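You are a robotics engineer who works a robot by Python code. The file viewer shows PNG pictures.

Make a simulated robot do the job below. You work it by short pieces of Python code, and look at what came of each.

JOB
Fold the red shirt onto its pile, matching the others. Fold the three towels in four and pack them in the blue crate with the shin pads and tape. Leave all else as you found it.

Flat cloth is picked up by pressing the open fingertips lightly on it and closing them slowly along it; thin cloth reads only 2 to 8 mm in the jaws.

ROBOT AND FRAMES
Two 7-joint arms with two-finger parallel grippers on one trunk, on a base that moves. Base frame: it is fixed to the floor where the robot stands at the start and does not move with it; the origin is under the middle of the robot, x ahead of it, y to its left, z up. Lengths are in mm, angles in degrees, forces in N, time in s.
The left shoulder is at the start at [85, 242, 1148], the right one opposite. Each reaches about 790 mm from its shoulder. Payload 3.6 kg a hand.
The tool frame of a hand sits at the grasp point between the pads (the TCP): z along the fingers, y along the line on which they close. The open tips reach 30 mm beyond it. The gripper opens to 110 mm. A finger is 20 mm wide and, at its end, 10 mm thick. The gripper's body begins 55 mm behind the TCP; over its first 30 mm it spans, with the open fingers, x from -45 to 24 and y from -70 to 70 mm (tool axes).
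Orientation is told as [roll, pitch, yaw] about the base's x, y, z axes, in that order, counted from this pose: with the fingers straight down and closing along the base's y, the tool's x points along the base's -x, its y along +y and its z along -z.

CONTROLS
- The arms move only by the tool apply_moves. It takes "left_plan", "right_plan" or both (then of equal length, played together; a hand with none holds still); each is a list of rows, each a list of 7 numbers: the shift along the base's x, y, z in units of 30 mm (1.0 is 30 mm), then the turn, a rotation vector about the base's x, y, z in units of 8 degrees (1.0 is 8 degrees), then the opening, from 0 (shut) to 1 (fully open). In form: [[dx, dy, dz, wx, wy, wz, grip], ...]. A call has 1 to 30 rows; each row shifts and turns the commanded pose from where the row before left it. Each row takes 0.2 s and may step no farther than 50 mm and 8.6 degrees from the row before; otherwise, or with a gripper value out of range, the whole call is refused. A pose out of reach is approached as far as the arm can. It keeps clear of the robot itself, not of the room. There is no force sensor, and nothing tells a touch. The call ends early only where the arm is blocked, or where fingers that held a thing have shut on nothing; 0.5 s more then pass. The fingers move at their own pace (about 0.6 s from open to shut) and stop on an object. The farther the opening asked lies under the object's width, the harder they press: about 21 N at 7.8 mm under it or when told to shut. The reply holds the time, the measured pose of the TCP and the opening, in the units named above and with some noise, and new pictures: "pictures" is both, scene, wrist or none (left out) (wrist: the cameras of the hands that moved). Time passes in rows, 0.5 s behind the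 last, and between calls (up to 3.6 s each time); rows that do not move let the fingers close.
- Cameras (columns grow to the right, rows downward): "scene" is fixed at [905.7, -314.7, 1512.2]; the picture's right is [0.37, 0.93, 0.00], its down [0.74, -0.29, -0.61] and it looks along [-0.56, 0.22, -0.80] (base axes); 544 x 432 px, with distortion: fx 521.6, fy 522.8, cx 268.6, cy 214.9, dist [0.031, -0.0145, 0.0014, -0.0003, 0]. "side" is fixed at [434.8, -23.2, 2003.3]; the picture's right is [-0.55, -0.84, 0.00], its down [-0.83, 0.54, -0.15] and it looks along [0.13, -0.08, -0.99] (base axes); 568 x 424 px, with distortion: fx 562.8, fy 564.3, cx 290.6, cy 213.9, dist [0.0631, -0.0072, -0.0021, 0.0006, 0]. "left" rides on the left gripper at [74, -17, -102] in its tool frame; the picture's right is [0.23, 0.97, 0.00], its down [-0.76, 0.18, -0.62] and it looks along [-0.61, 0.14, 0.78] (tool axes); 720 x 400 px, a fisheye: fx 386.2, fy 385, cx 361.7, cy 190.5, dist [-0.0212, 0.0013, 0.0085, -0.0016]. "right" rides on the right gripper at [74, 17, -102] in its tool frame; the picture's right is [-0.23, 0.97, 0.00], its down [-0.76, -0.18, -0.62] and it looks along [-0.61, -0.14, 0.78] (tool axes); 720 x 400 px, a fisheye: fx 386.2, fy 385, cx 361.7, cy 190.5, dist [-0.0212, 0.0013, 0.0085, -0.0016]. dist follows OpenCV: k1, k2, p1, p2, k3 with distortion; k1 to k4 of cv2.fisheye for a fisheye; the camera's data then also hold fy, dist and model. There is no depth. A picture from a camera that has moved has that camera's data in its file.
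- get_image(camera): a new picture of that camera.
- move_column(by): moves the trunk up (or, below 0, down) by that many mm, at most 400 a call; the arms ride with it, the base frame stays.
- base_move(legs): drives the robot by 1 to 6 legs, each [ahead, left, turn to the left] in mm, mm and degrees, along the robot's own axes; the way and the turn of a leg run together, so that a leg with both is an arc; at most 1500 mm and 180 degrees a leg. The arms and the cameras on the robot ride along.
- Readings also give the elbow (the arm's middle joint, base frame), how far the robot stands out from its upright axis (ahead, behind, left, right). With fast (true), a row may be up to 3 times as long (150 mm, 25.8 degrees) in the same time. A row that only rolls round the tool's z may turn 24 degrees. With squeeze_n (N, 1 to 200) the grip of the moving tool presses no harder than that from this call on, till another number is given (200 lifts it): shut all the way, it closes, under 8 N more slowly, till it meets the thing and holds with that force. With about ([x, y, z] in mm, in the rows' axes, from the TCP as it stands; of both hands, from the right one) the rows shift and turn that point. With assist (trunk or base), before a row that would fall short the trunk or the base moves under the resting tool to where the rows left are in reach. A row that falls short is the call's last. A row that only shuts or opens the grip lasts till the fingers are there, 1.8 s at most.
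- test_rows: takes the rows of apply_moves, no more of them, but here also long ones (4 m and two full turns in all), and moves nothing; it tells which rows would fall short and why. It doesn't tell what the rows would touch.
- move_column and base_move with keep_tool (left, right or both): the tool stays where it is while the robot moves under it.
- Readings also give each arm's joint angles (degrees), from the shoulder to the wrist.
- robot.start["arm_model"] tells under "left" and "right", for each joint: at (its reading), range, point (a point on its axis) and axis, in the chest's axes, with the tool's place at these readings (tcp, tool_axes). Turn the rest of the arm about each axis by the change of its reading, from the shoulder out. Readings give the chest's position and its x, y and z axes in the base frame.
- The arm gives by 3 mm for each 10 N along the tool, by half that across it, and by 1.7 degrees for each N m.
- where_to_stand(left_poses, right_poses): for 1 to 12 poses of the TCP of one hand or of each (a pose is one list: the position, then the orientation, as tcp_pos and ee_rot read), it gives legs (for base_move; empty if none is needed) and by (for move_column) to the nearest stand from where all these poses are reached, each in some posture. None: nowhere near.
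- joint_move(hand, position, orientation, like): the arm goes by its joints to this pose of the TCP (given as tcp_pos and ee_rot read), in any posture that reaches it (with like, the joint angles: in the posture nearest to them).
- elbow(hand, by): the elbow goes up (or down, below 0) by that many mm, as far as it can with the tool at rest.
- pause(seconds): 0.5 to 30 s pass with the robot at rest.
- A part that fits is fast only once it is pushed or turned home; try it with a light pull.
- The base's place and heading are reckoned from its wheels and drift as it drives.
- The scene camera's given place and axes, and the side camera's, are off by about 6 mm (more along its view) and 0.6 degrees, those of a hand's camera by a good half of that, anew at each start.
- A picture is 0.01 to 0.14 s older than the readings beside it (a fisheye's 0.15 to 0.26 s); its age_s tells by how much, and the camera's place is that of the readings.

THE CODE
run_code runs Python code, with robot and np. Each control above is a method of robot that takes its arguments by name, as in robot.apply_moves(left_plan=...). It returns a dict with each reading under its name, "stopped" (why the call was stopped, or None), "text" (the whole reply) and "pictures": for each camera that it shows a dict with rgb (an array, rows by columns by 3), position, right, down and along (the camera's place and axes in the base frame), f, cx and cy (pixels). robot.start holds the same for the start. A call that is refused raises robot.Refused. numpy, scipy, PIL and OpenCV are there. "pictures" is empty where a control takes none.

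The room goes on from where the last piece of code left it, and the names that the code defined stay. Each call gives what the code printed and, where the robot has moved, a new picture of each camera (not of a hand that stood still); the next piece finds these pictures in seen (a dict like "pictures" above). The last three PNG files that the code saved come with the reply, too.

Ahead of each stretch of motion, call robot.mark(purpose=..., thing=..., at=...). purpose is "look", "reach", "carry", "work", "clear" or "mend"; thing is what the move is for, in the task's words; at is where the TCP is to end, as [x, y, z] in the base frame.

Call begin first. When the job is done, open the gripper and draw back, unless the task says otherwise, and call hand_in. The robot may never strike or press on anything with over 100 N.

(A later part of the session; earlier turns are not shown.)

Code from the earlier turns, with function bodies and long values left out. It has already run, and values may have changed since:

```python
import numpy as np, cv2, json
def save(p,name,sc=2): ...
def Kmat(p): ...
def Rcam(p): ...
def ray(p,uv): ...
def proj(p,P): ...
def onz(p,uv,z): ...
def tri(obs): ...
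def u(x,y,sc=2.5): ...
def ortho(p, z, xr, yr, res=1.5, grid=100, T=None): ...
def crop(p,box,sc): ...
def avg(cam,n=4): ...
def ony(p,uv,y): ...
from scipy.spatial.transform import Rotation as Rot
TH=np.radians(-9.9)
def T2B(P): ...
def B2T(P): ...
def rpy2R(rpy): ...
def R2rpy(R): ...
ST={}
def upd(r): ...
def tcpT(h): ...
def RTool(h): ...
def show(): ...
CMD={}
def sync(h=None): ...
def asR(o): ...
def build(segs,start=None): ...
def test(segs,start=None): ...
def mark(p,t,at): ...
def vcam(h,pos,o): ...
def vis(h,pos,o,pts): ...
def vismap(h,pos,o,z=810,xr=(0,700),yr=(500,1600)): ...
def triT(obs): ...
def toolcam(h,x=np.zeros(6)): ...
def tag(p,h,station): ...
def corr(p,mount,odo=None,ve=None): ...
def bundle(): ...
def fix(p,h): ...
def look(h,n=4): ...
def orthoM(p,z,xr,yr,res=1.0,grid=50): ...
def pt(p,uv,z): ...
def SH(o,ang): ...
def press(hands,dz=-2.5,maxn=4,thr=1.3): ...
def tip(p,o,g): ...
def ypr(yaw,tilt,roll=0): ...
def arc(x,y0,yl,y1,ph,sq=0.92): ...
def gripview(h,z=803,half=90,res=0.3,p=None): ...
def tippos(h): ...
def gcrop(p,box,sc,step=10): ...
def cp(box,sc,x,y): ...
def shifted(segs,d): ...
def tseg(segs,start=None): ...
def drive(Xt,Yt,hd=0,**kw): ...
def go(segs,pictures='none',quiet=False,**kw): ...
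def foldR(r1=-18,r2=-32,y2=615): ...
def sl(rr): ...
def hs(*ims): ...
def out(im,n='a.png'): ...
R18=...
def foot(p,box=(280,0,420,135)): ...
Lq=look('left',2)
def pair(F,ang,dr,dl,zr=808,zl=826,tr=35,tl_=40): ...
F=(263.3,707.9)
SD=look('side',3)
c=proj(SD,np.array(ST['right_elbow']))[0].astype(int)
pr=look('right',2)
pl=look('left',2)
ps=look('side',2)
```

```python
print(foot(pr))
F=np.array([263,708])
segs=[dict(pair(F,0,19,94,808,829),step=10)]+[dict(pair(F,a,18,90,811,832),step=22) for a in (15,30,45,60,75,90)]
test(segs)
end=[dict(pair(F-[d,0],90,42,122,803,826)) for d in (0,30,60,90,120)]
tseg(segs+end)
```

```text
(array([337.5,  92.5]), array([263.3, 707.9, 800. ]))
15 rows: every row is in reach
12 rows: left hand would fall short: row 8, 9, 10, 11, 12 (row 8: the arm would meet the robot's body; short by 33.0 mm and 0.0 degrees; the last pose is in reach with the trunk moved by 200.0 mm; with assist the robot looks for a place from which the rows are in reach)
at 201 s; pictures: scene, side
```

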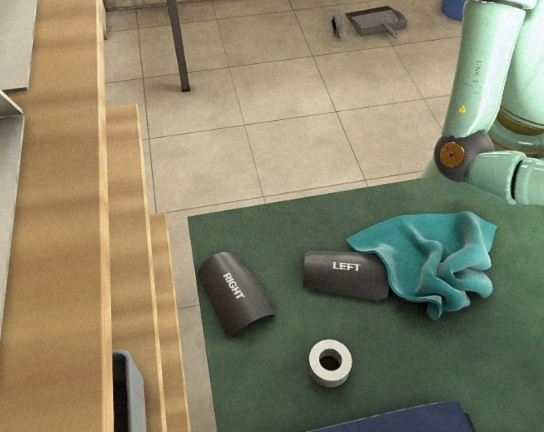

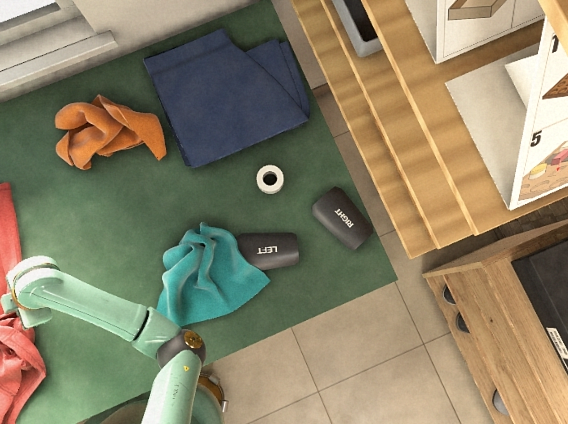

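```python
for ang in (60,75,90):
    print('ANG',ang)
    sw=[dict(pair(F,a,18,90,811,832),step=22) for a in np.linspace(0,ang,4)[1:]]
    # sweep the foot away from the robot and then toward it
    tseg(sw+[pair(F+[d,0],ang,42,122,803,826) for d in (30,60,90,120,150,180,210,240)])
    tseg(sw+[pair(F+[d,0],ang,42,122,803,826) for d in (60,30,0,-30,-60,-90)])
```

```text
ANG 60
11 rows: right hand would fall short: row 7, 8, 9, 10, 11 (row 7: the arm is stretched; short by 6.0 mm and 0.0 degrees; the last pose is in reach with the trunk moved by -250.0 mm; with assist the robot looks for a place from which the rows are in reach)
9 rows: left hand would fall short: row 6, 7, 8, 9 (row 6: the arm would meet the robot's body; short by 6.0 mm and 0.0 degrees; the last pose is in reach with the trunk moved by 200.0 mm; with assist the robot looks for a place from which the rows are in reach)
ANG 75
11 rows: right hand would fall short: row 7, 8, 9, 10, 11 (row 7: the arm is stretched; short by 18.0 mm and 0.0 degrees; no clear posture reaches the last pose from here; it does with the base 100.0 mm ahead and 0.0 to the left and the trunk moved by -150.0; with assist the robot looks for a place from which the rows are in reach)
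9 rows: left hand would fall short: row 6, 7, 8, 9 (row 6: the arm would meet the robot's body; short by 28.0 mm and 0.0 degrees; the last pose is in reach with the trunk moved by 200.0 mm; with assist the robot looks for a place from which the rows are in reach)
ANG 90
11 rows: left hand would fall short: row 8, 9, 10, 11 (row 8: the arm would meet the other arm; short by 11.0 mm and 0.0 degrees; the last pose is in reach with the trunk moved by -100.0 mm; with assist the robot looks for a place from which the rows are in reach)
right hand would fall short: row 7, 8, 9, 10, 11 (row 7: the arm is stretched; short by 25.0 mm and 0.0 degrees; no clear posture reaches the last pose from here; it does with the base 200.0 mm ahead and 0.0 to the left; with assist the robot looks for a place from which the rows are in reach)
9 rows: left hand would fall short: row 6, 7, 8, 9 (row 6: the arm would meet the robot's body; short by 24.0 mm and 0.0 degrees; the last pose is in reach with the trunk moved by 200.0 mm; with assist the robot looks for a place from which the rows are in reach)
at 201 s; pictures: scene, side
```

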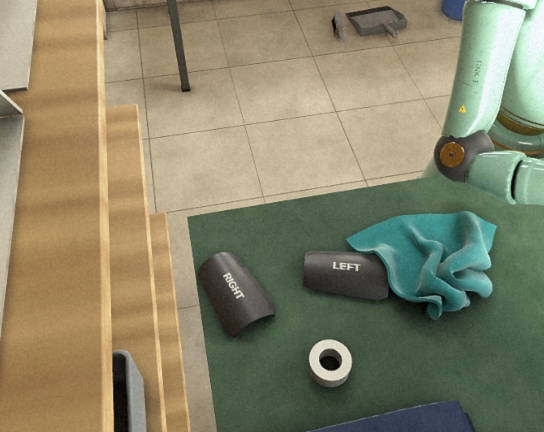

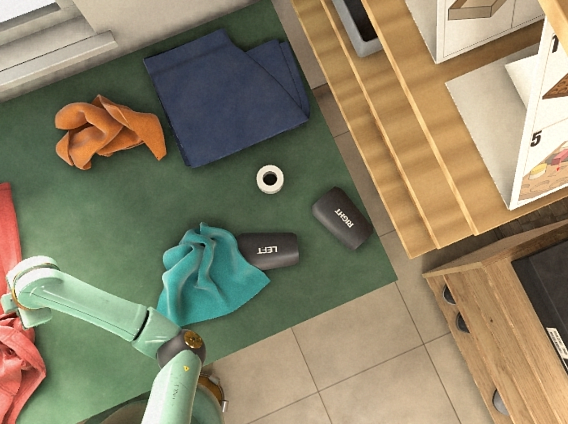

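```python
import io,contextlib,re
def qt(segs,start=None):
    f=io.StringIO()
    with contextlib.redirect_stdout(f): t=tseg(segs,start)
    return t
def firstfail(t):
    m=re.findall(r'(left|right) hand would fall short: row (\d+)',t)
    return min([(int(b),a) for a,b in m]) if m else None
for ang,tr,tl,dy in [(90,25,28,0),(90,25,28,120),(70,25,28,0),(70,25,28,120),(70,25,28,200),(55,30,35,0),(55,30,35,100)]:
    d=np.array([-np.sin(np.radians(ang)),np.cos(np.radians(ang))])
    F0=F+[70,dy]
    sw=[pair(F+(F0-F)*k/3,ang*k/3,42,122,811,832,tr,tl) for k in (1,2,3)]
    a=firstfail(qt(sw+[pair(F0-d*25*k,ang,42,122,803,826,tr,tl) for k in range(1,10)]))
    b=firstfail(qt(sw+[pair(F0+d*25*k,ang,42,122,803,826,tr,tl) for k in range(1,12)]))
    print(ang,tr,tl,dy,'back',a and ((a[0]-4)*25,a[1]),'fwd',b and ((b[0]-4)*25,b[1]))
```

```text
90 25 28 0 back (50, 'right') fwd (75, 'left')
90 25 28 120 back (0, 'right') fwd (50, 'left')
70 25 28 0 back (75, 'right') fwd (75, 'left')
70 25 28 120 back (25, 'right') fwd (50, 'left')
70 25 28 200 back (-25, 'right') fwd (-25, 'right')
55 30 35 0 back (75, 'right') fwd (100, 'left')
55 30 35 100 back (50, 'right') fwd (75, 'left')
at 201 s; pictures: scene, side
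```

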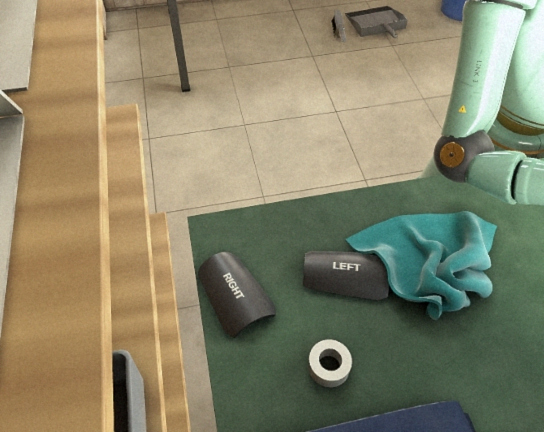

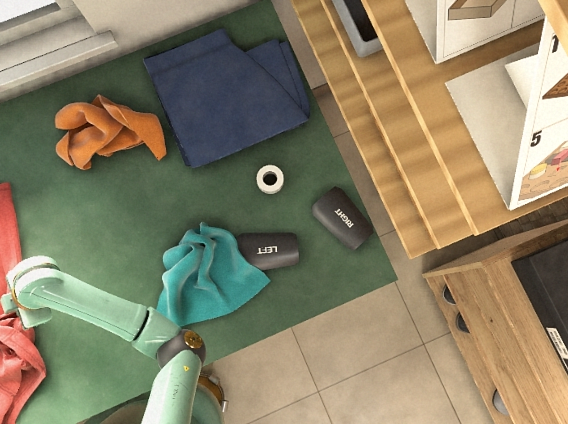

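```python
for ang,tr,tl,dy in [(80,25,30,-80),(70,25,30,-80),(70,25,30,-160),(60,28,32,-80),(60,28,32,-160),(50,30,35,-100)]:
    d=np.array([-np.sin(np.radians(ang)),np.cos(np.radians(ang))])
    F0=F+[70,dy]
    sw=[pair(F+(F0-F)*k/3,ang*k/3,42,122,811,832,tr,tl) for k in (1,2,3)]
    a=firstfail(qt(sw+[pair(F0-d*25*k,ang,42,122,803,826,tr,tl) for k in range(1,10)]))
    b=firstfail(qt(sw+[pair(F0+d*25*k,ang,42,122,803,826,tr,tl) for k in range(1,12)]))
    print(ang,tr,tl,dy,'back',a and ((a[0]-4)*25,a[1]),'fwd',b and ((b[0]-4)*25,b[1]))
```

```text
80 25 30 -80 back (75, 'right') fwd (75, 'left')
70 25 30 -80 back (75, 'right') fwd (75, 'left')
70 25 30 -160 back (75, 'left') fwd (100, 'left')
60 28 32 -80 back (75, 'right') fwd (75, 'left')
60 28 32 -160 back (75, 'right') fwd (100, 'left')
50 30 35 -100 back (100, 'right') fwd (125, 'left')
at 201 s; pictures: scene, side
```

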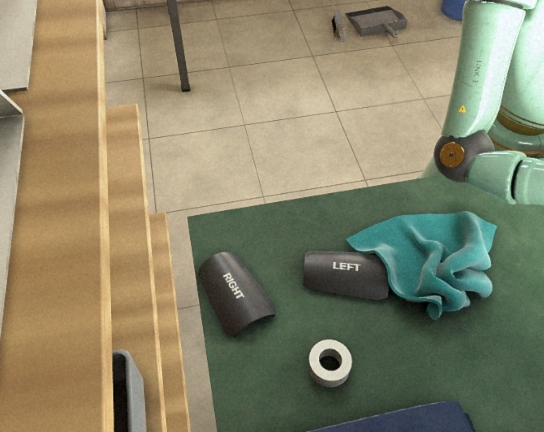

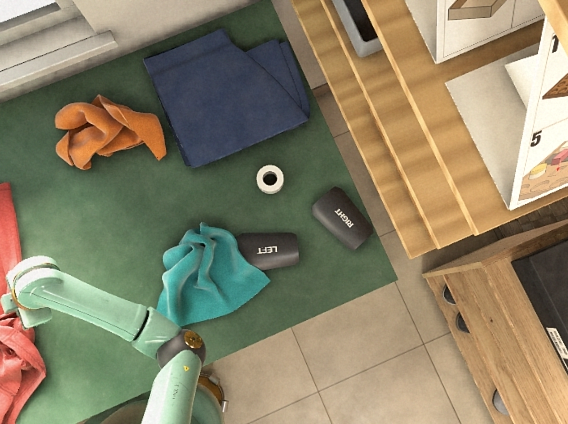

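```python
segs=[dict(pair(F,0,19,94,807,828,35,40),step=10)]+[dict(pair(F,a,18,91,809,831,35-10*a/80,40-10*a/80),step=25) for a in (16,32,48,64,80)]
t=test(segs)
if 'every row' in t:
    mark('mend','red shirt, snagged sleeve',segs[-1]['right'][0])
    go(segs)
    pr=look('right',2); print(foot(pr)); out(pr['rgb'],'r.png')
```

```text
13 rows: every row is in reach
t 203.8 stopped None baseT [-208.2  786.4] -0.4 chest [344.3, 560.6, 1150.9]
left T [170.5 725.1 861.2] rpyT [  0.4 -30.3 -10.4] w 4.6 q [59.5, 3.4, -82.7, 116.0, 75.0, -140.0, 136.3] elbT [ 116. 1016.  945.]
right T [251.3 710.4 837.9] rpyT [ -0.2 -24.6 170.4] w 3.6 q [65.4, 15.7, -61.3, 80.4, 131.3, -141.1, -57.2] elbT [134. 482. 983.]
 err left [ 3.8  0.1 -0.5] [ 0.3 -0.4 -0.2]
 err right [ 2.  -0.  -2.3] [ 0.1 -0.4  0.3]
(array([280. ,  43.5]), array([290.5, 716.8, 800. ]))
at 204 s; pictures: scene, right, left, side, r.png
```

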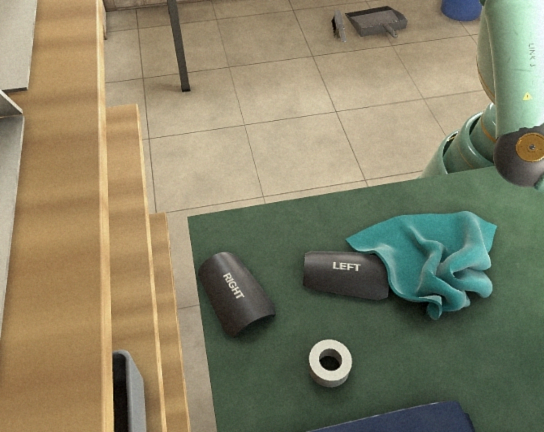

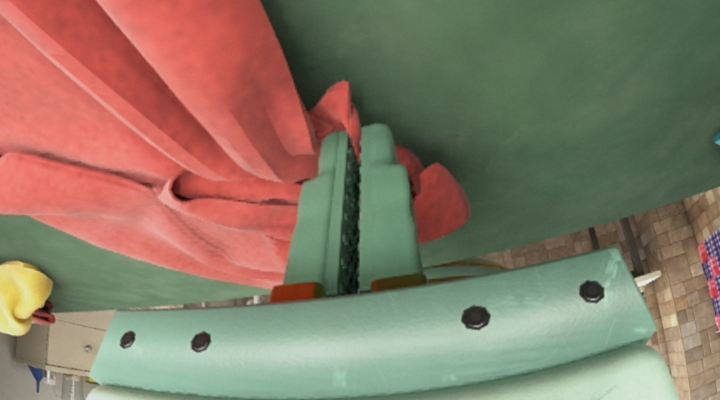

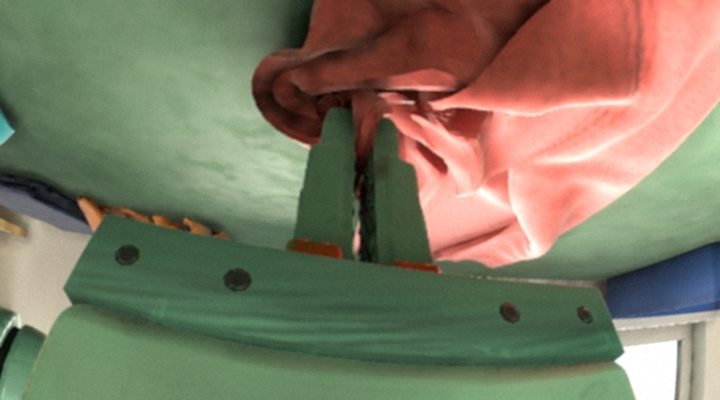

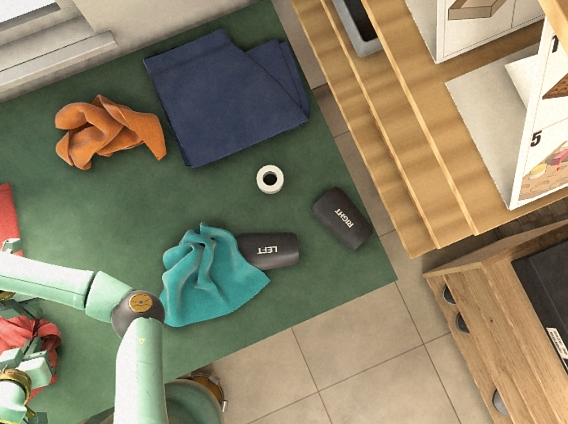

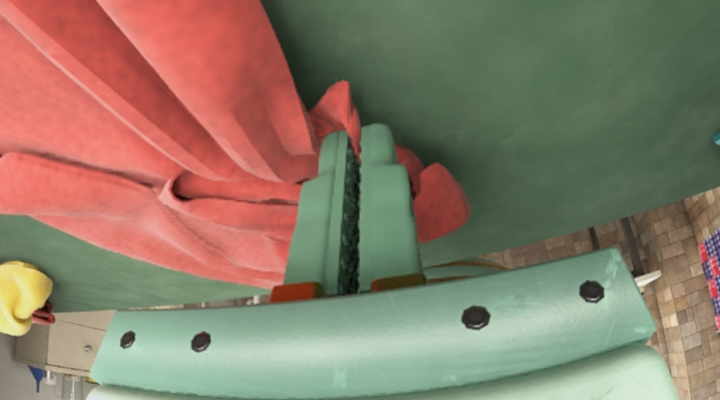

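```python
print(pt(pr,(345,81),800))
ang=80; d=np.array([-np.sin(np.radians(ang)),np.cos(np.radians(ang))])
cur=dict(left=CMD['left'],right=CMD['right'])
for sh in [(120,-80),(130,-90),(140,-90)]:
    sg=shifted([cur]+[pair(F+d*k,ang,42,122,803,826,25,30) for k in (0,50,100,110,120,130,140,150)],sh)
    print(sh,qt(sg)[:200])
```

```text
[265.38286607 706.08646712 800.        ]
(120, -80) left hand would fall short: row 1, 2, 3, 4, 5, 6, 7, 8, 9 (row 1: the arm would meet the robot's body; short by 119.0 mm and 0.0 degrees; no clear posture reaches the last pose from here; it does with
(130, -90) left hand would fall short: row 1, 2, 3, 4, 5, 6, 7, 8, 9 (row 1: the arm would meet the robot's body; short by 132.0 mm and 0.0 degrees; no clear posture reaches the last pose from here; it does with
(140, -90) left hand would fall short: row 1, 2, 3, 4, 5, 6, 7, 8, 9 (row 1: the arm would meet the robot's body; short by 142.0 mm and 0.0 degrees; no clear posture reaches the last pose from here; it does with
at 204 s; pictures: scene, side
```

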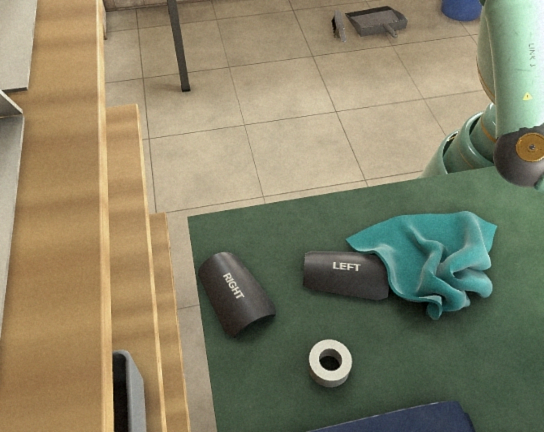

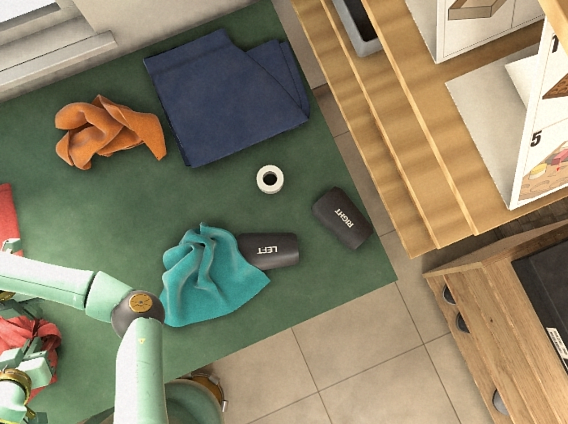

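```python
for sh in [(-120,80),(-130,90),(-140,90),(-150,110)]:
    sg=shifted([cur]+[pair(F+d*k,ang,42,122,803,826,25,30) for k in (0,50,100,110,120,130,140,150,160)],sh)
    print(sh,qt(sg)[:200])
```

```text
(-120, 80) left hand would fall short: row 8, 9, 10 (row 8: the arm would meet the robot's body; short by 8.0 mm and 0.0 degrees; the last pose is in reach with the trunk moved by 100.0 mm; with assist the robot
(-130, 90) every row is in reach
(-140, 90) left hand would fall short: row 10 (row 10: the arm would meet the robot's body; short by 5.0 mm and 0.0 degrees; the last pose is in reach with the trunk moved by 50.0 mm; with assist the robot looks
(-150, 110) left hand would fall short: row 1 (row 1: the arm would meet the other arm; short by 23.0 mm and 0.0 degrees; another posture of the arm reaches the last pose; with assist the robot looks for a place
at 204 s; pictures: scene, side
```

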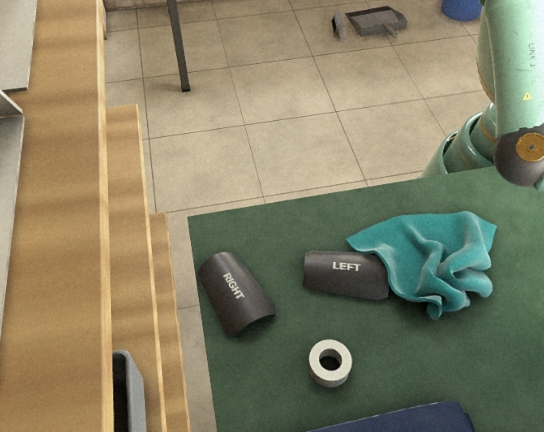

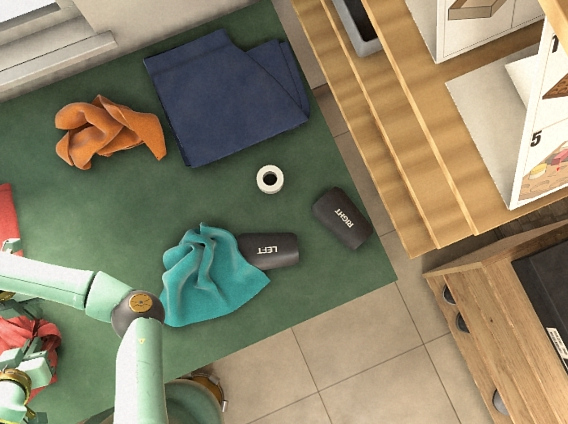

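```python
mark('mend','red shirt, snagged sleeve',pair(F+d*30,ang,42,122,803,826,25,30)['right'][0])
drive(-338,876,keep_tool='both')
print(CMD)
segs=[dict(pair(F+d*0,ang,34,112,803,826,25,30),step=6),dict(pair(F+d*30,ang,36,116,803,826,25,30),step=4)]
t=test(segs)
if 'every row' in t:
    go(segs)
    pr=look('right',2); print(foot(pr,(325,60,420,135)),tippos('right')); out(pr['rgb'],'r.png')
```

```text
t 207.1 stopped None baseT [-319.8  865.6] -0.5 chest [248.9, 656.4, 1151.1]
left T [172.8 723.2 859.9] rpyT [ -0.  -30.4 -10.1] w 4.6 q [67.6, -9.6, -77.7, 81.4, 61.7, -111.5, 107.7] elbT [  25. 1023.  989.]
right T [252.6 708.3 838.4] rpyT [ -0.6 -25.1 170.2] w 3.6 q [75.5, 6.5, -50.6, 37.6, 117.7, -143.4, -89.3] elbT [  55.  606. 1033.]
{'left': (array([172.83721072, 723.18444991, 859.9       ]), array([[-8.49147450e-01,  1.75366726e-01,  4.98191850e-01],
       [ 1.51256198e-01,  9.84503180e-01, -8.87414845e-02],
       [-5.06033764e-01, -1.38777878e-17, -8.62513669e-01]]), 0), 'right': (array([252.58830596, 708.27395667, 838.4       ]), array([[ 0.89235465, -0.17457747, -0.41620414],
       [-0.15413641, -0.98459778,  0.08251779],
       [-0.42419942, -0.00948292, -0.90551915]]), 0)}
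14 rows: every row is in reach
t 210.3 stopped None baseT [-312.  806.] 5.9 chest [246.1, 601.8, 1150.9]
left T [140.  724.9 853.9] rpyT [  0.5 -31.9  -3.8] w 4.6 q [62.6, -6.9, -80.2, 93.8, 62.0, -122.4, 118.6] elbT [  -6. 1013.  964.]
right T [227.9 714.4 836.8] rpyT [ -0.2 -23.6 176.4] w 3.4 q [70.7, 17.5, -59.4, 63.8, 128.6, -141.5, -74.4] elbT [  71.  531. 1010.]
 err left [27.4 -9.7 -2.8] [ 0.2 -1.9  6.5]
 err right [25.9 -4.3  2.6] [ 0.  -1.4  6.3]
(array([337. ,  59.5]), array([254. , 710.5, 800. ])) [224.57253402 714.72666724 805.50596979]
at 210 s; pictures: scene, right, left, side, r.png
```

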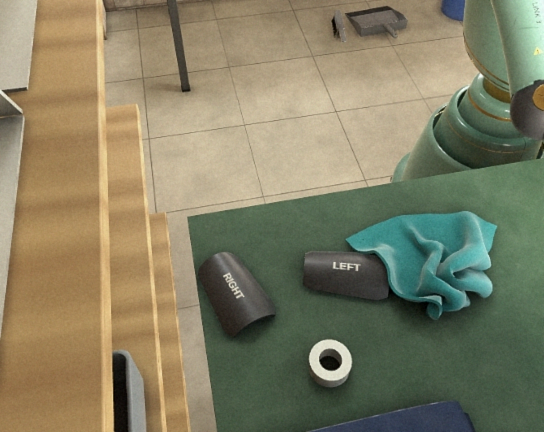

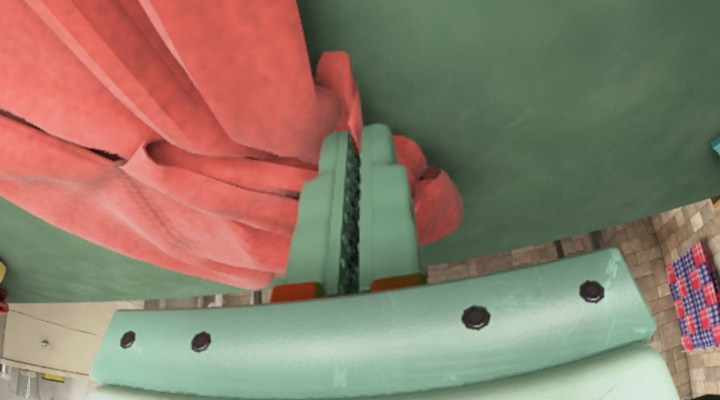

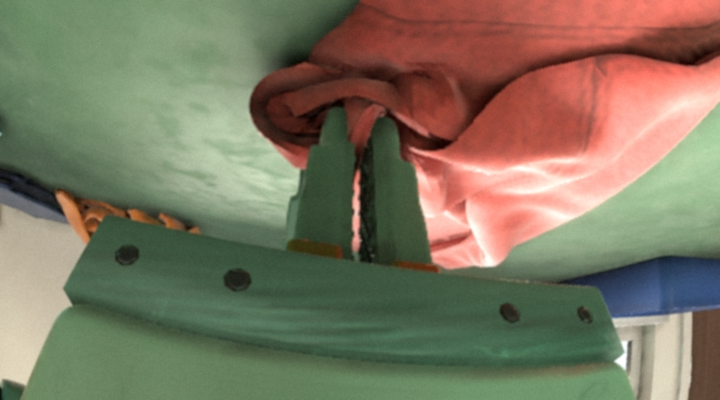

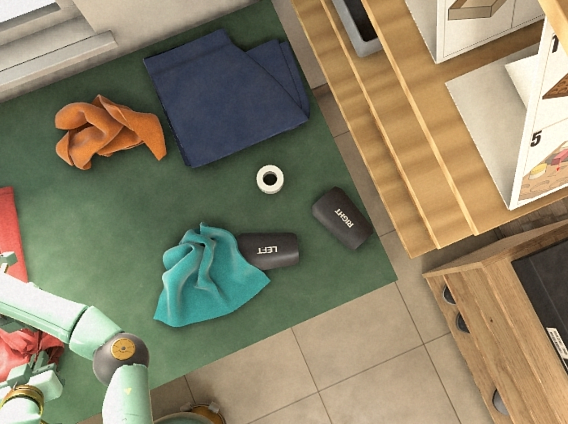

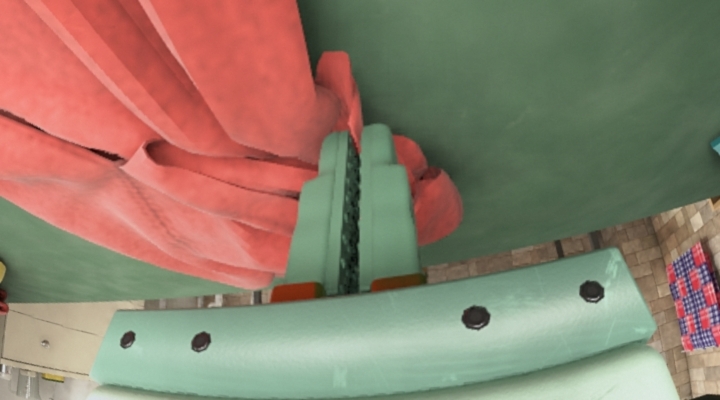

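```python
sync(); show()
pr=look('right',3); pl=look('left',3)
print(pt(pr,(335,51),800))
for uv in [(60,301),(200,298),(440,264),(560,238),(700,200)]: print(uv,pt(pr,uv,800).round(1))
out(gcrop(pr,(270,20,450,200),4,20),'a.png')
out(orthoM(pr,800,(-60,420),(400,1100),1.2,50),'b.png')
print({k:v for k,v in ST.items() if k not in('pictures','text')})
```

```text
t 210.3 stopped None baseT [-312.  806.] 5.9 chest [246.1, 601.8, 1150.9]
left T [140.  724.9 853.9] rpyT [  0.5 -31.9  -3.8] w 4.6 q [62.6, -6.9, -80.2, 93.8, 62.0, -122.4, 118.6] elbT [  -6. 1013.  964.]
right T [227.9 714.4 836.8] rpyT [ -0.2 -23.6 176.4] w 3.4 q [70.7, 17.5, -59.4, 63.8, 128.6, -141.5, -74.4] elbT [  71.  531. 1010.]
[257.63968579 709.93838146 800.        ]
(60, 301) [  20.  1225.9  800. ]
(200, 298) [  1.  955.6 800. ]
(440, 264) [  9.3 699.5 800. ]
(560, 238) [ 11.8 590.3 800. ]
(700, 200) [ 11.5 425.8 800. ]
{'stopped': None, 'clock': 210.3, 'left_tcp_pos': [610.5, 452.0, 853.9], 'left_ee_rot': [0.5, -31.9, -13.7], 'left_gripper_width': 4.6, 'left_joint angles': [62.6, -6.9, -80.2, 93.8, 62.0, -122.4, 118.6], 'left_elbow': [515.9, 760.9, 964.1], 'right_tcp_pos': [695.3, 426.6, 836.8], 'right_ee_rot': [-0.2, -23.6, 166.5], 'right_gripper_width': 3.4, 'right_joint angles': [70.7, 17.5, -59.4, 63.8, 128.6, -141.5, -74.4], 'right_elbow': [509.0, 272.9, 1010.2], 'trunk travel left (down, up)': [-264.0, 499.0], 'robot x, y, heading': [179.2, 609.6, -4.0], 'stands out': [660.0, 270.0, 300.0, 390.0], 'chest position': [246.1, 601.8, 1150.9], 'chest axes': [[0.9799, -0.0697, -0.1868], [0.0713, 0.9975, 0.0021], [0.1862, -0.0154, 0.9824]], "left joints allow a turn about the tool's z of": [300.0, -70.0], "right joints allow a turn about the tool's z of": [280.0, -110.0], 'left hand out of reach, approached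 as far as the arm can': 'row 2 (row 2: the arm would meet the other arm; short by 6.0 mm and 0.0 degrees)', 'stopped in row 17 (left hand)': 'the held thing left the tool; the commanded pose is now the measured one', 'stopped in row 19 (right hand)': 'the held thing left the tool; the commanded pose is now the measured one', 'cut short': 'leg 1'}
at 210 s; pictures: a.png, b.png
```

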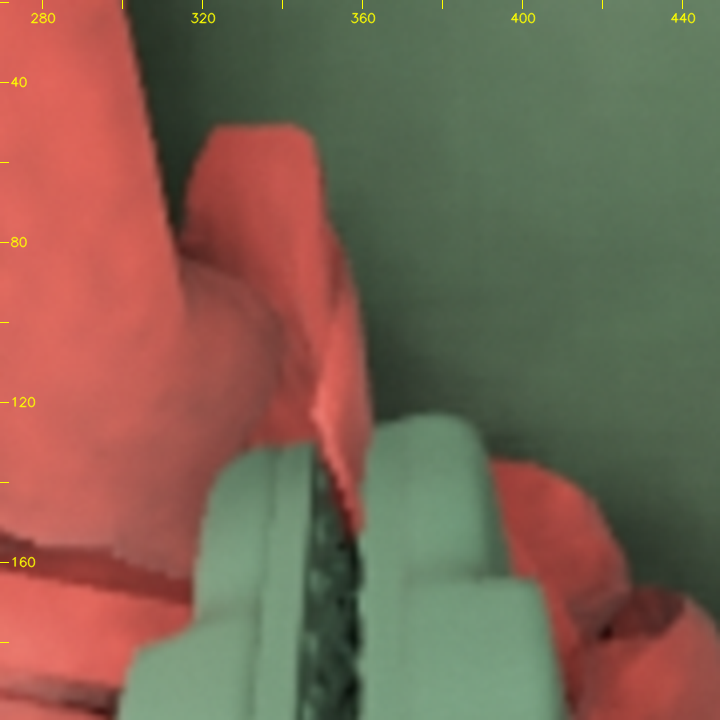

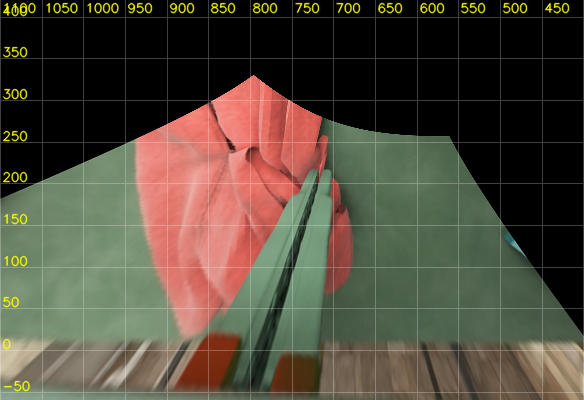

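```python
def baseT():
    x,y,h=ST['robot x, y, heading']; p=B2T([x,y,0]); return np.array([p[0],p[1],h-np.degrees(TH)])
def rebased(segs,B):
    b=baseT(); Rz=Rot.from_euler('z',b[2]-B[2],degrees=True).as_matrix(); o=[]
    for sg in segs:
        s2=dict(sg)
        for h in ('left','right'):
            if h in sg and sg[h] is not None:
                p,R,g=sg[h]
                p2=None if p is None else Rz@(np.array(p,float)-[B[0],B[1],0])+[b[0],b[1],0]
                R2=None if R is None else Rz@asR(R)
                s2[h]=(p2,R2,g)
        o.append(s2)
    return o
print(baseT())
F=np.array([257.6,710])
for ang in (55,):
  d=np.array([-np.sin(np.radians(ang)),np.cos(np.radians(ang))])
  for B in [(-312,700,20),(-340,700,20),(-330,650,20),(-300,600,25),(-330,620,25),(-340,760,15),(-312,806,6)]:
    sg=[pair(F,ang,20,100,808,830,30,35)]+[pair(F+d*k,ang,42,124,803,826,30,35) for k in range(0,330,25)]
    t=qt(rebased(sg,B)); a=firstfail(t)
    print(ang,B,a and ((a[0]-3)*25,a[1]),t[t.find('(row'):][:70])
```

```text
[-312.01355965  805.95703272    5.9       ]
55 (-312, 700, 20) (175, 'left') (row 10: joint 4 at its end (1 is at the shoulder); short by 21.0 mm a
55 (-340, 700, 20) (200, 'left') (row 11: joint 4 at its end (1 is at the shoulder); short by 16.0 mm a
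55 (-330, 650, 20) (175, 'left') (row 10: joint 4 at its end (1 is at the shoulder); short by 6.0 mm an
55 (-300, 600, 25) (200, 'left') (row 11: joint 4 at its end (1 is at the shoulder); short by 23.0 mm a
55 (-330, 620, 25) (225, 'left') (row 12: joint 4 at its end (1 is at the shoulder); short by 10.0 mm a
55 (-340, 760, 15) (200, 'left') (row 11: joint 4 at its end (1 is at the shoulder); short by 24.0 mm a
55 (-312, 806, 6) (150, 'left') (row 9: the arm would meet the robot's body; short by 25.0 mm and 0.0
at 210 s; pictures: scene, side
```

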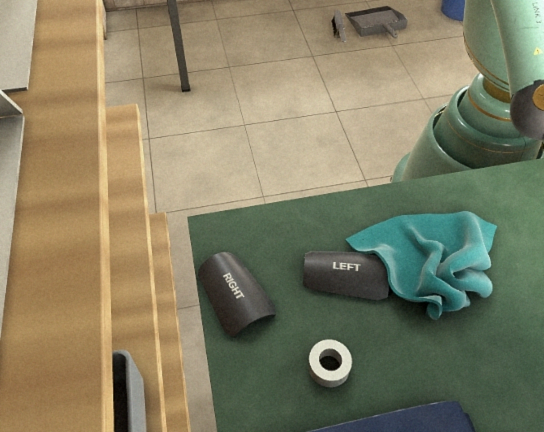

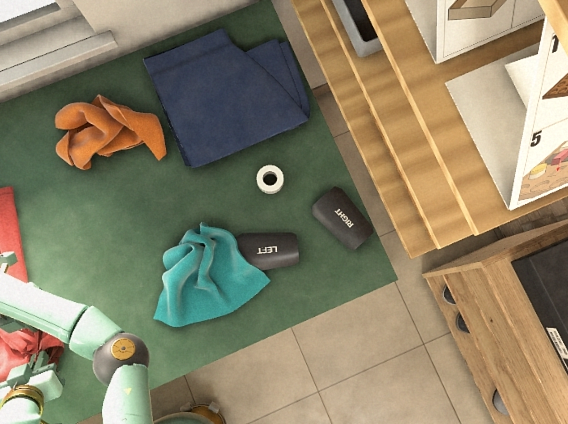

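```python
ang=55; d=np.array([-np.sin(np.radians(ang)),np.cos(np.radians(ang))])
segs=[dict(pair(F,a,19,99,808,830,tr,tl),step=20) for a,tr,tl in ((72,26,32),(55,30,35))]
t=test(segs)
if 'every row' in t:
    mark('mend','red shirt, snagged sleeve',pair(F+d*175,ang,42,124,803,826,30,35)['right'][0])
    go(segs)
    r=drive(-318,640,24,keep_tool='both'); print(r['text'][-600:])
    pr=look('right',2); print(foot(pr,(325,30,420,135)),tippos('right'))
```

```text
5 rows: every row is in reach
t 211.8 stopped None baseT [-321.9  860.8] -0.8 chest [250.2, 653.0, 1151.1]
left T [148.2 778.  860.1] rpyT [  0.2 -34.  -41.3] w 4.3 q [65.3, 10.8, -77.8, 105.2, 60.6, -93.6, 74.1] elbT [  26. 1133.  974.]
right T [228.2 718.7 838.2] rpyT [  0.3 -30.5 139. ] w 3.4 q [70.4, 18.9, -55.9, 57.5, 128.7, -128.3, -60.8] elbT [  34.  541. 1011.]
 err left [-20.6   5.8   0.1] [ 0.7  0.7 -6.2]
 err right [-19.4   1.7  -0.5] [ 0.1  0.6 -5.8]
t 216.8 stopped None baseT [-314.3  648. ] 24.1 chest [216.3, 466.9, 1151.5]
left T [145.9 780.5 859.6] rpyT [  0.2 -33.8 -41.6] w 4.3 q [68.1, 17.5, -76.3, 102.2, 74.0, -77.3, 35.9] elbT [-125. 1071.  990.]
right T [229.  719.5 837.8] rpyT [  0.5 -30.4 138.5] w 3.4 q [61.8, 31.3, -52.3, 78.9, 120.9, -110.9, -42.0] elbT [128. 425. 988.]
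0.2, -33.8, -51.5]
left_gripper_width: 4.3
left_joint angles: [68.1, 17.5, -76.3, 102.2, 74.0, -77.3, 35.9]
left_elbow: [409.0, 838.9, 990.0]
right_tcp_pos: [697.3, 431.4, 837.8]
right_ee_rot: [0.5, -30.4, 128.6]
right_gripper_width: 3.4
right_joint angles: [61.8, 31.3, -52.3, 78.9, 120.9, -110.9, -42.0]
right_elbow: [546.8, 159.0, 988.0]
trunk travel left (down, up): [-265.0, 498.0]
robot x, y, heading: [149.8, 454.4, 14.2]
stands out: [630.0, 300.0, 370.0, 460.0]
chest position: [216.3, 466.9, 1151.5]
chest axes: [[0.9525, 0.2427, -0.184], [-0.2463, 0.9692, 0.0038], [0.1793, 0.0417, 0.9829]]
(array([326.3,  74.5]), array([244.2, 709.2, 800. ])) [223.60325623 723.92037542 807.11825442]
at 217 s; pictures: scene, right, left, side
```

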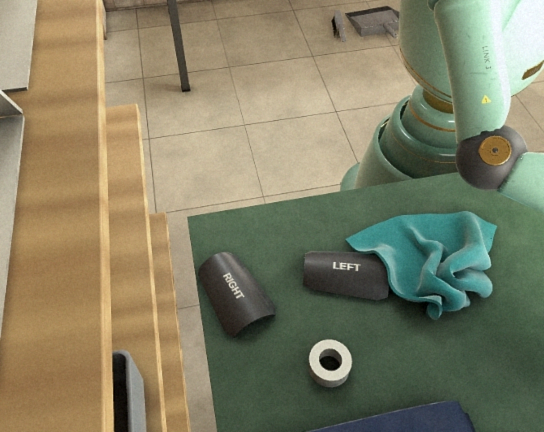

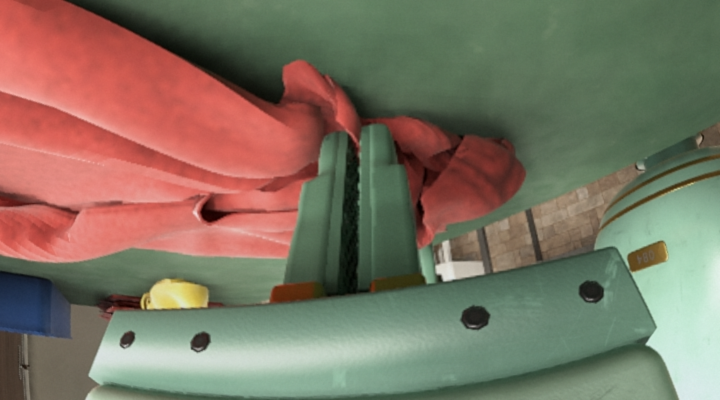

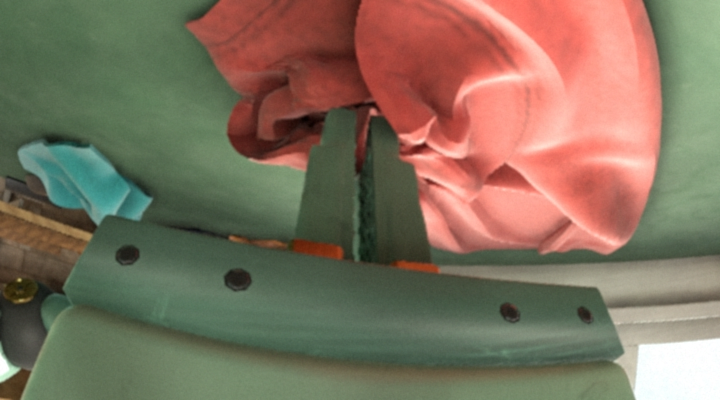

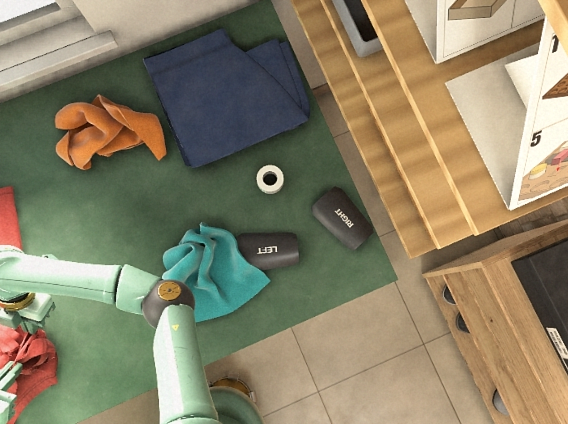

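```python
for uv in [(284,67),(297,60),(308,62)]: print(uv,pt(pr,uv,800).round(1))
out(gcrop(pr,(250,30,430,190),4,20),'a.png')
def edge(h):
    R=RTool(h); return tcpT(h)+30*R[:,2]+9.5*np.clip(-R[2,0]/0.25,-1,1)*R[:,0]
print(edge('right'),edge('left'))
```

```text
(284, 67) [258.2 712.  800. ]
(297, 60) [256.2 707.3 800. ]
(308, 62) [252.7 706.6 800. ]
[223.60325623 723.92037542 807.11825442] [152.52698924 774.74288064 829.38580945]
at 217 s; pictures: a.png
```

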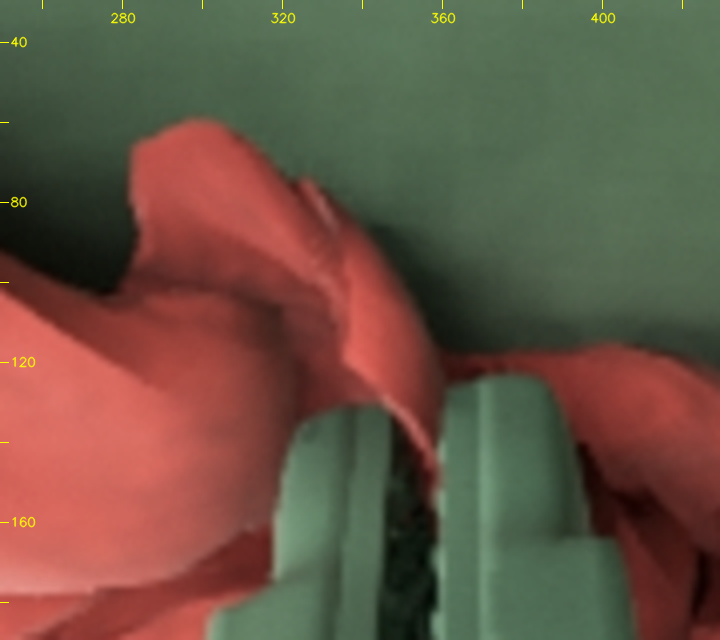

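```python
F=np.array([257,709.])
segs=[dict(pair(F,ang,42,130,803,826,30,35),step=5),dict(pair(F+d*35,ang,42,130,803,826,30,35),step=4)]
t=test(segs)
if 'every row' in t:
    go(segs)
    pr=look('right',2); print(foot(pr,(290,0,420,135)),edge('right'),edge('left'))
```

```text
12 rows: every row is in reach
t 219.6 stopped None baseT [-314.2  648.1] 24.0 chest [216.7, 466.0, 1151.3]
left T [119.9 803.7 853.7] rpyT [  0.1 -35.9 -35.3] w 3.1 q [64.1, 24.1, -75.9, 111.1, 66.7, -77.1, 44.4] elbT [-156. 1094.  978.]
right T [210.9 740.9 838.1] rpyT [ -0.2 -27.9 144.8] w 3.4 q [63.3, 28.0, -55.0, 80.2, 119.5, -112.8, -41.6] elbT [129. 444. 988.]
 err left [ 5.8 -5.4 -2.3] [-0.5 -0.8 -0.2]
 err right [11.4 -8.4  4.4] [-1.1 -1.8 -0.3]
(array([303.3,  -0.5]), array([252.5, 711.8, 800. ])) [206.31011451 744.22309271 807.14185939] [128.0155398  798.00762902 823.82825041]
at 220 s; pictures: scene, right, left, side
```

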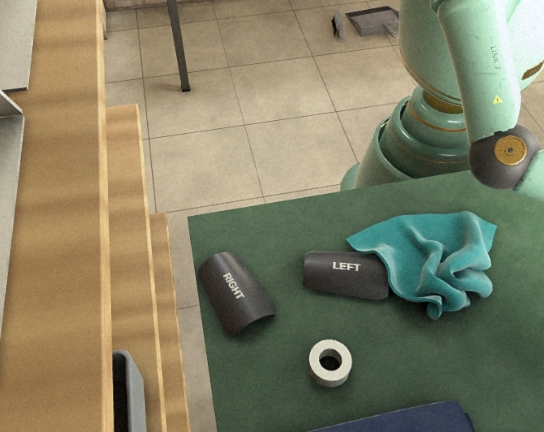

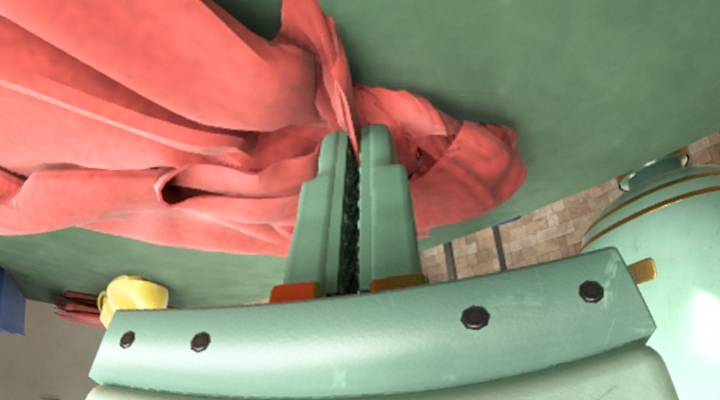

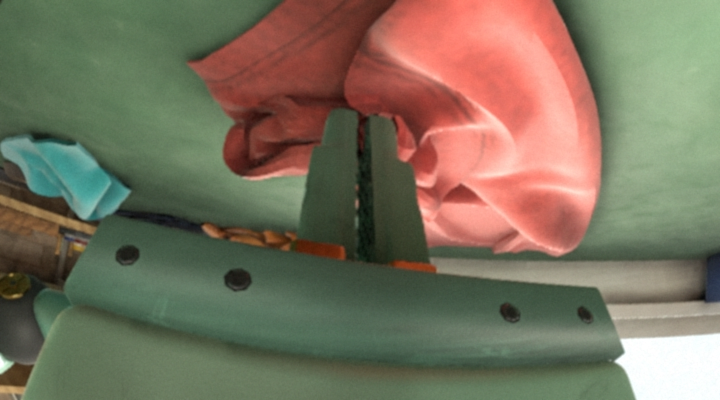

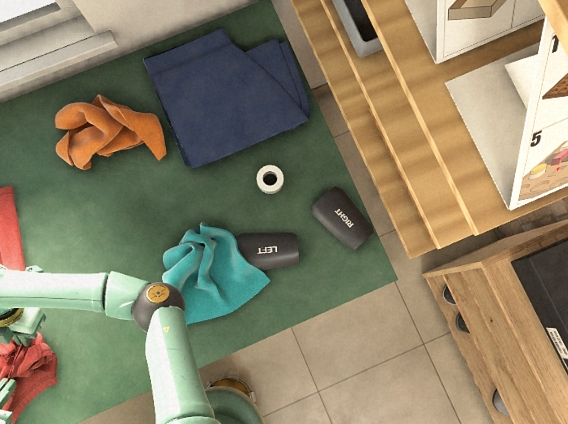

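```python
print(ST["right joints allow a turn about the tool's z of"])
def Rz_(a): return Rot.from_euler('z',a,degrees=True).as_matrix()
def wpair(F,ang,dr,dl,roll=180,zc=810,zl=826,tr=35,tl_=42):
    d=np.array([-np.sin(np.radians(ang)),np.cos(np.radians(ang)),0]); F3=np.array([F[0],F[1],0.])
    R=ypr(90+ang,tr)@Rz_(roll)
    return dict(right=(F3+d*dr+[0,0,zc]-30*R[:,2],R,0),left=tip(F3+d*dl+[0,0,zl],ypr(-90+ang,tl_),0))
wind=[dict(wpair(F,ang,52,138,0),step=10)]+[dict(wpair(F,ang,52-24*k/6,138-34*k/6,30*k)) for k in range(1,7)]
test(wind)
print(qt(wind+[wpair(F+d*k,ang,55,125) for k in range(0,330,25)]))
```

```text
[250.0, -150.0]
28 rows: every row is in reach
left hand would fall short: row 20, 21 (row 20: joint 4 at its end (1 is at the shoulder); short by 25.0 mm and 0.0 degrees; the last pose is in reach with the trunk moved by 50.0 mm; with assist the robot looks for a place from which the rows are in reach)
at 220 s; pictures: scene, side
```

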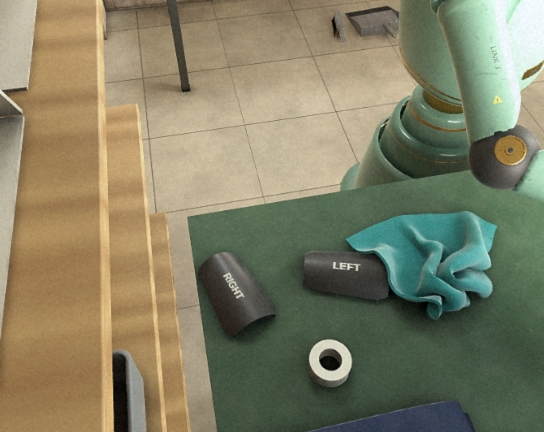

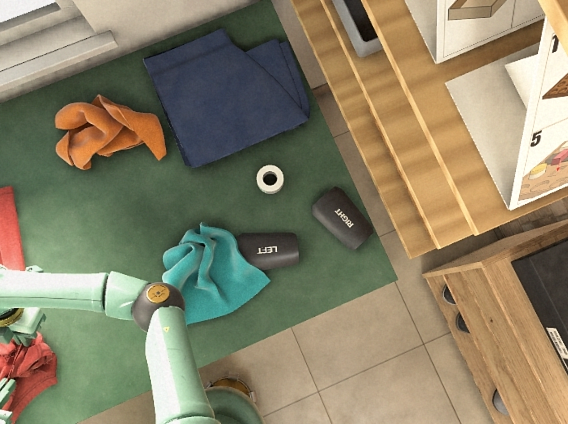

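```python
mark('mend','red shirt, snagged sleeve',wind[-1]['right'][0])
go(wind[:1])
pr=look('right',2); print(foot(pr,(290,0,420,135)),edge('right'),edge('left')); out(pr['rgb'],'r0.png')
```

```text
t 220.8 stopped None baseT [-314.7  648.4] 24.1 chest [212.5, 469.8, 1151.6]
left T [132.1 796.2 854.5] rpyT [  0.  -42.3 -35.3] w 3.1 q [61.2, 23.1, -74.5, 109.1, 60.1, -69.7, 40.7] elbT [-162. 1087.  966.]
right T [224.  732.7 838.9] rpyT [ -0.5 -35.2 145.6] w 3.4 q [63.0, 27.9, -52.2, 71.9, 126.6, -114.4, -49.5] elbT [129. 445. 988.]
 err left [-1.2  0.5 -0.2] [-0.2 -0.2 -0.3]
 err right [-4.5  3.8  4.3] [ 0.5 -0.1  0.3]
(array([318.8,  25.5]), array([255.3, 708.5, 800. ])) [216.24477934 738.31565623 808.91047948] [142.82652461 788.55748415 825.91744827]
at 221 s; pictures: scene, right, left, side, r0.png
```

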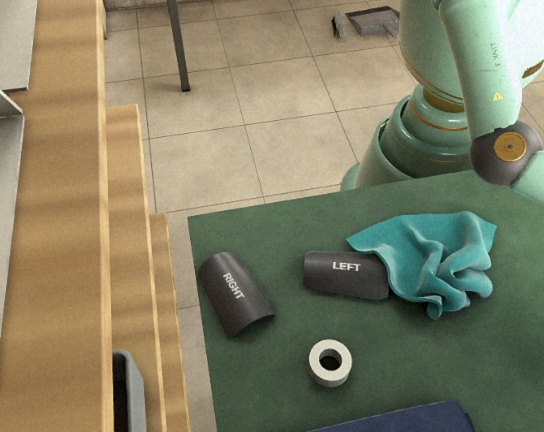

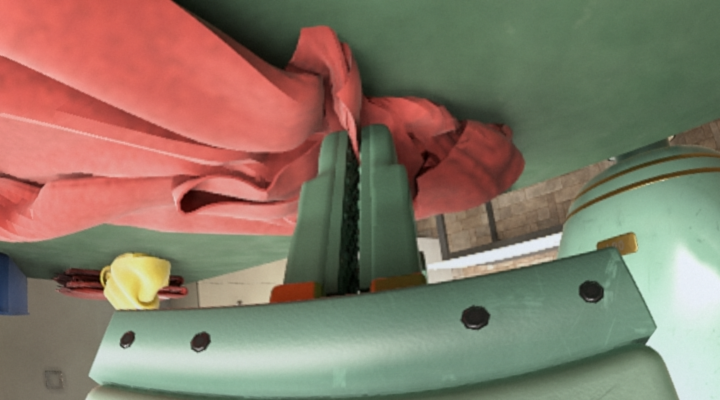

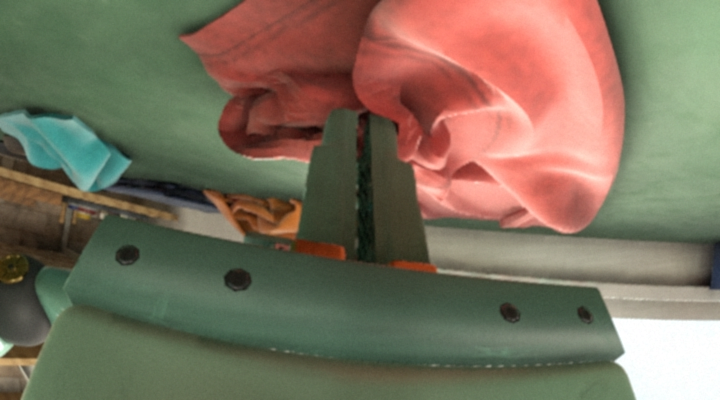

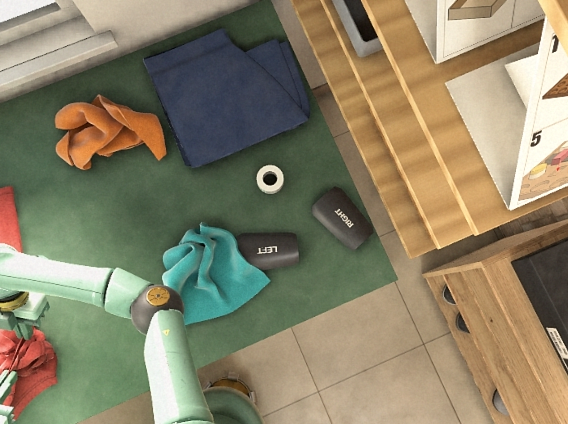

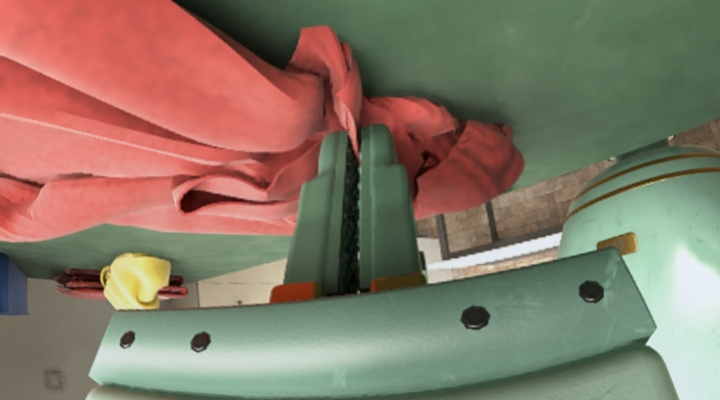

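```python
F=np.array([255.5,708.5])
wind=[dict(wpair(F,ang,52-22*k/6,136-32*k/6,30*k,zc=814.5),n=3,rstep=8.5) for k in range(1,7)]
t=test(wind)
if 'every row' in t:
    go(wind)
    pr=look('right',2); out(pr['rgb'],'r0.png'); print(proj(pr,T2B([F[0],F[1],800])))
```

```text
24 rows: every row is in reach
t 225.9 stopped None baseT [-314.2  648.2] 24.1 chest [218.4, 469.8, 1150.9]
left T [163.4 777.7 851.3] rpyT [  0.1 -42.2 -34.8] w 3.4 q [62.4, 17.4, -74.5, 102.3, 59.5, -69.2, 40.0] elbT [-139. 1064.  966.]
right T [251.4 719.  834.7] rpyT [  3.   34.2 -32. ] w 4.3 q [81.8, 34.5, -86.4, 68.3, 140.2, -91.1, 110.5] elbT [ 161.  429. 1062.]
 err left [ 3.8  2.1 -3.4] [-0.1 -0.2  0.3]
 err right [ 6.4  3.2 -4.4] [ 1.6 -2.   1.3]
[[357.39530956 216.05405675]]
at 226 s; pictures: scene, right, left, side, r0.png
```

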